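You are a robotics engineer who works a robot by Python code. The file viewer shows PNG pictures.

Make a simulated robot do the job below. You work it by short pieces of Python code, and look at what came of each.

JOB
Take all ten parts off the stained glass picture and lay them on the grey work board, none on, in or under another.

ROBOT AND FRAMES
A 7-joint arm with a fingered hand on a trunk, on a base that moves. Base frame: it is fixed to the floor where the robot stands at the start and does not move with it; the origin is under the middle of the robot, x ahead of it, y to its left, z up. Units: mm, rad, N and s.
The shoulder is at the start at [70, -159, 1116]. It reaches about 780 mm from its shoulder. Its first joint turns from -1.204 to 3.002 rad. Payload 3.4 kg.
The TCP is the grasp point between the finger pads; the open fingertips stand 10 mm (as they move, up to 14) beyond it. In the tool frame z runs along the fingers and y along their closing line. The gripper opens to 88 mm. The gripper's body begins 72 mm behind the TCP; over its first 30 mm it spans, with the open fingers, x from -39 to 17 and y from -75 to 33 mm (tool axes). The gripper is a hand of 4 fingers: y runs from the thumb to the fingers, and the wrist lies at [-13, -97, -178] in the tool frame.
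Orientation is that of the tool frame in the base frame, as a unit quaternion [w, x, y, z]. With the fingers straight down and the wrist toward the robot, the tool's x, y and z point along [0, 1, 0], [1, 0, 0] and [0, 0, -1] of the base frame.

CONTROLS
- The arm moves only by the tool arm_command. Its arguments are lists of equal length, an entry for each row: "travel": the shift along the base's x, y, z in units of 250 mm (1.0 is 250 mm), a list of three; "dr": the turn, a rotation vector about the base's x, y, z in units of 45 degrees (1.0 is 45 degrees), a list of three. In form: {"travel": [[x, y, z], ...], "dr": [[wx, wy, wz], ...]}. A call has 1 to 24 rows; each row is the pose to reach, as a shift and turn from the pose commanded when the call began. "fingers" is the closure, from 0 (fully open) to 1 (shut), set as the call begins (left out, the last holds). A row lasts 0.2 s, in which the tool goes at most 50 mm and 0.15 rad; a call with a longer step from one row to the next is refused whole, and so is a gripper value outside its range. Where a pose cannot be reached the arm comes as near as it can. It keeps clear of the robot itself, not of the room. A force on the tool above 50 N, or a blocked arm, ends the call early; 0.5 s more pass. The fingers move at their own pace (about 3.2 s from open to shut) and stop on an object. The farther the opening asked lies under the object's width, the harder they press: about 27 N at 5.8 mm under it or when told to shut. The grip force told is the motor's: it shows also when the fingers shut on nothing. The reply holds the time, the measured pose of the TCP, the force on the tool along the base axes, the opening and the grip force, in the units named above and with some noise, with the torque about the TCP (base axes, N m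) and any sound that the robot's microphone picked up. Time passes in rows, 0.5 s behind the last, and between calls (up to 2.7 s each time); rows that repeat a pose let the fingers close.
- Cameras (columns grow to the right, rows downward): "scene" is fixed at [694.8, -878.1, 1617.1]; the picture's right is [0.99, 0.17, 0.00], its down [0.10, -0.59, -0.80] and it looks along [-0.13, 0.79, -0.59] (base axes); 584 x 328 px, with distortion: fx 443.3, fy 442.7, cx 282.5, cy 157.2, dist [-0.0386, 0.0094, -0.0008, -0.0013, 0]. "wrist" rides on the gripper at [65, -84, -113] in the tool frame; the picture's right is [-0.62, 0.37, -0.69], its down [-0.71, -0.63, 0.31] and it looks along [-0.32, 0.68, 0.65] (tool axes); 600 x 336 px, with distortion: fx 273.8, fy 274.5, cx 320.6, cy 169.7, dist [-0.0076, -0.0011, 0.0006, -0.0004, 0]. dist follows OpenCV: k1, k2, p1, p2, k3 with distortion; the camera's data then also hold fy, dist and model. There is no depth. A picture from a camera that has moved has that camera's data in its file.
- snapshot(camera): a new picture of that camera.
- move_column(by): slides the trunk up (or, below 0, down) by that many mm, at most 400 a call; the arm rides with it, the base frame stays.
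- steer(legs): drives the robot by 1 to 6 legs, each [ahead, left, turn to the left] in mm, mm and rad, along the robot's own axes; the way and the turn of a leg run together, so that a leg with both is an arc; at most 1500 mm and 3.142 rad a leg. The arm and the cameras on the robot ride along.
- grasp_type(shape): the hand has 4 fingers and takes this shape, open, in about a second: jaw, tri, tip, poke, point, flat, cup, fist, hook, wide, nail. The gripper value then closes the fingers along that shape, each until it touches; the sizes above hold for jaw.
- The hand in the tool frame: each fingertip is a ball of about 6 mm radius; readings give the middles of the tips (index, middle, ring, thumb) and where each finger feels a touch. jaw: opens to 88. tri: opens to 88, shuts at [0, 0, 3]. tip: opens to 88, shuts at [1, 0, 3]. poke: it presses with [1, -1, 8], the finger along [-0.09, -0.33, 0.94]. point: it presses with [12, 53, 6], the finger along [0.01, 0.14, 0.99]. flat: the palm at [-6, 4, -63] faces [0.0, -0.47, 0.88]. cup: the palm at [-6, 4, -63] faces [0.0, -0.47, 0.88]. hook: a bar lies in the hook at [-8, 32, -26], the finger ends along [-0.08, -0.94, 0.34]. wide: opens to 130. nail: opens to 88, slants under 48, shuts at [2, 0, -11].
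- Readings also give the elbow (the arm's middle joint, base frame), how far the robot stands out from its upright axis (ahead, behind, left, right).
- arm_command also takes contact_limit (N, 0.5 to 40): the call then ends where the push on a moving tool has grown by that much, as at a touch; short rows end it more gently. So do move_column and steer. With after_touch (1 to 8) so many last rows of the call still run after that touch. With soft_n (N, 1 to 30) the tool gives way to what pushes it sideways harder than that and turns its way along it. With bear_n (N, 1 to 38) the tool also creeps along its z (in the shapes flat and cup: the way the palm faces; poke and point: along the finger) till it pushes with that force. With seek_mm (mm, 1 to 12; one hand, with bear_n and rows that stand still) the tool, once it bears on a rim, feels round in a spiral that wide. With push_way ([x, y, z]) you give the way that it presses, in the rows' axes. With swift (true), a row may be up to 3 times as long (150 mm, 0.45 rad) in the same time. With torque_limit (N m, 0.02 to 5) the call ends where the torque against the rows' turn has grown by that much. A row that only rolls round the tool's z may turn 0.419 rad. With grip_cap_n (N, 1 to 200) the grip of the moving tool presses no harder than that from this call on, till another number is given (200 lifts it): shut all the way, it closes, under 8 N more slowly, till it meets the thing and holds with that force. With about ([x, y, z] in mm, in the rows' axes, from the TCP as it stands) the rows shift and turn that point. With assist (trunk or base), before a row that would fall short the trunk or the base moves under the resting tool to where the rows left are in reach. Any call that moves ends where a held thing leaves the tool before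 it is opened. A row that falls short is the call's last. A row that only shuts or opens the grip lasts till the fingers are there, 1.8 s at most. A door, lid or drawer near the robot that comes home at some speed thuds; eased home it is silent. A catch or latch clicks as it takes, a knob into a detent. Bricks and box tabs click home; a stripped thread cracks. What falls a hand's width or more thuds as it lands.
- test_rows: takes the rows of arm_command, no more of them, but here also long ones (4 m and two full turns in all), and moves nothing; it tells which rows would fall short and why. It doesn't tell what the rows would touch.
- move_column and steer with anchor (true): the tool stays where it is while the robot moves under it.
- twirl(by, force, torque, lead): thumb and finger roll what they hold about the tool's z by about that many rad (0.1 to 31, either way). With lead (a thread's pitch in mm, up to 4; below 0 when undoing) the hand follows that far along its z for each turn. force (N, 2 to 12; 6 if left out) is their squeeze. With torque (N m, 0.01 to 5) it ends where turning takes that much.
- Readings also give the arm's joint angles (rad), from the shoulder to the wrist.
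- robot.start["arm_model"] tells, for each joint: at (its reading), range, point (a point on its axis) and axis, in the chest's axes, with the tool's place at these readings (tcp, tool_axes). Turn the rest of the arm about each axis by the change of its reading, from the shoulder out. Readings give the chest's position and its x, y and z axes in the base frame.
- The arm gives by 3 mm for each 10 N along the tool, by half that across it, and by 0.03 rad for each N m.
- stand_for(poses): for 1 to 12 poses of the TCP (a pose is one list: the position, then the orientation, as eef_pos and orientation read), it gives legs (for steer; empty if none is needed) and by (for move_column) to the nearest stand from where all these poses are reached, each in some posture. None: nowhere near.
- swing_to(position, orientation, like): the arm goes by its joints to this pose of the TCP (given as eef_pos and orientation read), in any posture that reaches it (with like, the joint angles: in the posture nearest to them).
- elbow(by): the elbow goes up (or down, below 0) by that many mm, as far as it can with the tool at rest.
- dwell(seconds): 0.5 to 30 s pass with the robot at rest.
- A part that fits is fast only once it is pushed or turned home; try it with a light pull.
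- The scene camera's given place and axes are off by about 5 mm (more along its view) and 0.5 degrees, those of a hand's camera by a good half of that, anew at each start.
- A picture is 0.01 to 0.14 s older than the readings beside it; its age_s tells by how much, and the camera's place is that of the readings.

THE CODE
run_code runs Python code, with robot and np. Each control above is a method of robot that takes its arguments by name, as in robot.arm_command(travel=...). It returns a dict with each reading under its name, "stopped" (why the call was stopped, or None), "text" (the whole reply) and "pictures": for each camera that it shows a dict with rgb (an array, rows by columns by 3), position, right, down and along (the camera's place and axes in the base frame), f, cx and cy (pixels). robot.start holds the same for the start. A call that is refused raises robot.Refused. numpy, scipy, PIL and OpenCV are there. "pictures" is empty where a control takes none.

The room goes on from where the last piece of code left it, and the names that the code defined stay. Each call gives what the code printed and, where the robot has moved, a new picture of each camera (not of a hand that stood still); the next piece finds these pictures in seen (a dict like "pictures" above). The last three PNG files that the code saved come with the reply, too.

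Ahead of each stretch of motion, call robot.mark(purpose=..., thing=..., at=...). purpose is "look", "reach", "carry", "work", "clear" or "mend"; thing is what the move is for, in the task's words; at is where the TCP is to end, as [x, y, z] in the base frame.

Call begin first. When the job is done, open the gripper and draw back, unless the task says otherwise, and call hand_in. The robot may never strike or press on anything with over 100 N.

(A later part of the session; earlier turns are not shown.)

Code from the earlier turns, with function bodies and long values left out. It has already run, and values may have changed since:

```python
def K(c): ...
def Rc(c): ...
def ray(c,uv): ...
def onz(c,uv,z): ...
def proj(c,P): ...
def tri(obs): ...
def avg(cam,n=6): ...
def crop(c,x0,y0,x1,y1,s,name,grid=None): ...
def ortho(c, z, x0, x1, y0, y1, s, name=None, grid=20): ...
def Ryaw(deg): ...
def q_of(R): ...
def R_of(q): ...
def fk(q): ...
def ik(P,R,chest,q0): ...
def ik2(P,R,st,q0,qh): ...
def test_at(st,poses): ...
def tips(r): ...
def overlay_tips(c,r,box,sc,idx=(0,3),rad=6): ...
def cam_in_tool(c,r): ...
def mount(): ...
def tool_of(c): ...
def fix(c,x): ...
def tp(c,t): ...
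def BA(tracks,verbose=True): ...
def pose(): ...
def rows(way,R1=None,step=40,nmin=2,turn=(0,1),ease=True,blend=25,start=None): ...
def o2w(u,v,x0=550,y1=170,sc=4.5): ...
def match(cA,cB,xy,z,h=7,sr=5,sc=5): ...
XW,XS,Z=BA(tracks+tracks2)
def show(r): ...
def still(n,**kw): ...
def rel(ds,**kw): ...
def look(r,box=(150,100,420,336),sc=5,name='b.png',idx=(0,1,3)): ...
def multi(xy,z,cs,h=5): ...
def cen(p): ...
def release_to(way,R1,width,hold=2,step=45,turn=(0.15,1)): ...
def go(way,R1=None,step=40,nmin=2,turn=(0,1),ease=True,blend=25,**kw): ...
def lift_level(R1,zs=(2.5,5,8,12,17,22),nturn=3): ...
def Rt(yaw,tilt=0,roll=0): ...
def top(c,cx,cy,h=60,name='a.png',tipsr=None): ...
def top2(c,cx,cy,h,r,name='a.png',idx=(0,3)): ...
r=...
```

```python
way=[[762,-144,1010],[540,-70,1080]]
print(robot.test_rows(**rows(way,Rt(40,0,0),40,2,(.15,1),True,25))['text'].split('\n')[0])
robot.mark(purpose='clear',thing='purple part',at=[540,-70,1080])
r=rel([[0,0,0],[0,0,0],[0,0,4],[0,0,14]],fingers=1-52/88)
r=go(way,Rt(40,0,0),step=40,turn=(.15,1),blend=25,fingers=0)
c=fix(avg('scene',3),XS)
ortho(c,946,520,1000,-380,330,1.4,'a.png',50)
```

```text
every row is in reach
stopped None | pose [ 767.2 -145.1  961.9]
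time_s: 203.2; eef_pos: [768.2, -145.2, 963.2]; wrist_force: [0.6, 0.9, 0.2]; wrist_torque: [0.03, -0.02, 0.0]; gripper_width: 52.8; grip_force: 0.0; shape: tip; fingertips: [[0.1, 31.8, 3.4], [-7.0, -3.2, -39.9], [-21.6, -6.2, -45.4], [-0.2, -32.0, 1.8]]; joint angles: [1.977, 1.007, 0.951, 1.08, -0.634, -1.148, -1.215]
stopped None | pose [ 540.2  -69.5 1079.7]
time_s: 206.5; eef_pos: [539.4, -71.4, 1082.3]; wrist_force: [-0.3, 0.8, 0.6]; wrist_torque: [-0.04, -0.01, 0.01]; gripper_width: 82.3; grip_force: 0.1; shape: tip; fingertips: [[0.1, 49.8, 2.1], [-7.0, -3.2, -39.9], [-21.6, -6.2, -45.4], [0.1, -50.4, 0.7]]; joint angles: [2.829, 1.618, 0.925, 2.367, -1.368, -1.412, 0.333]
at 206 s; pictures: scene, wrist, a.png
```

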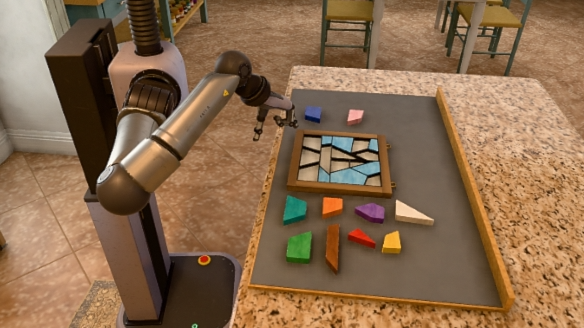

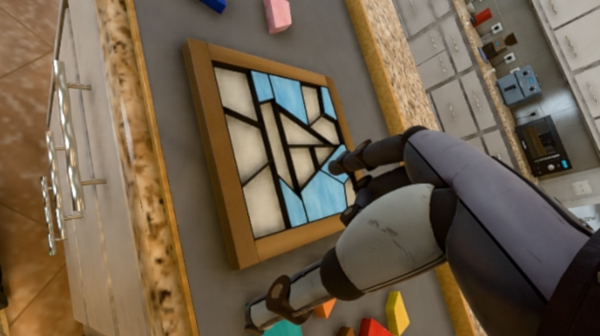

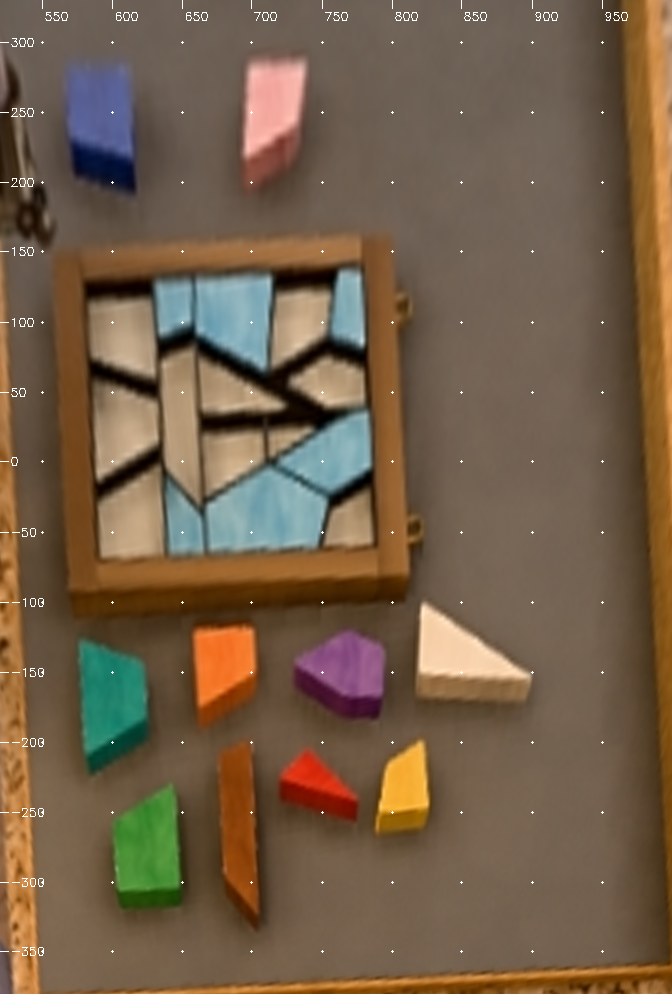

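Request:
hand_in()

```text
Handed in.
```

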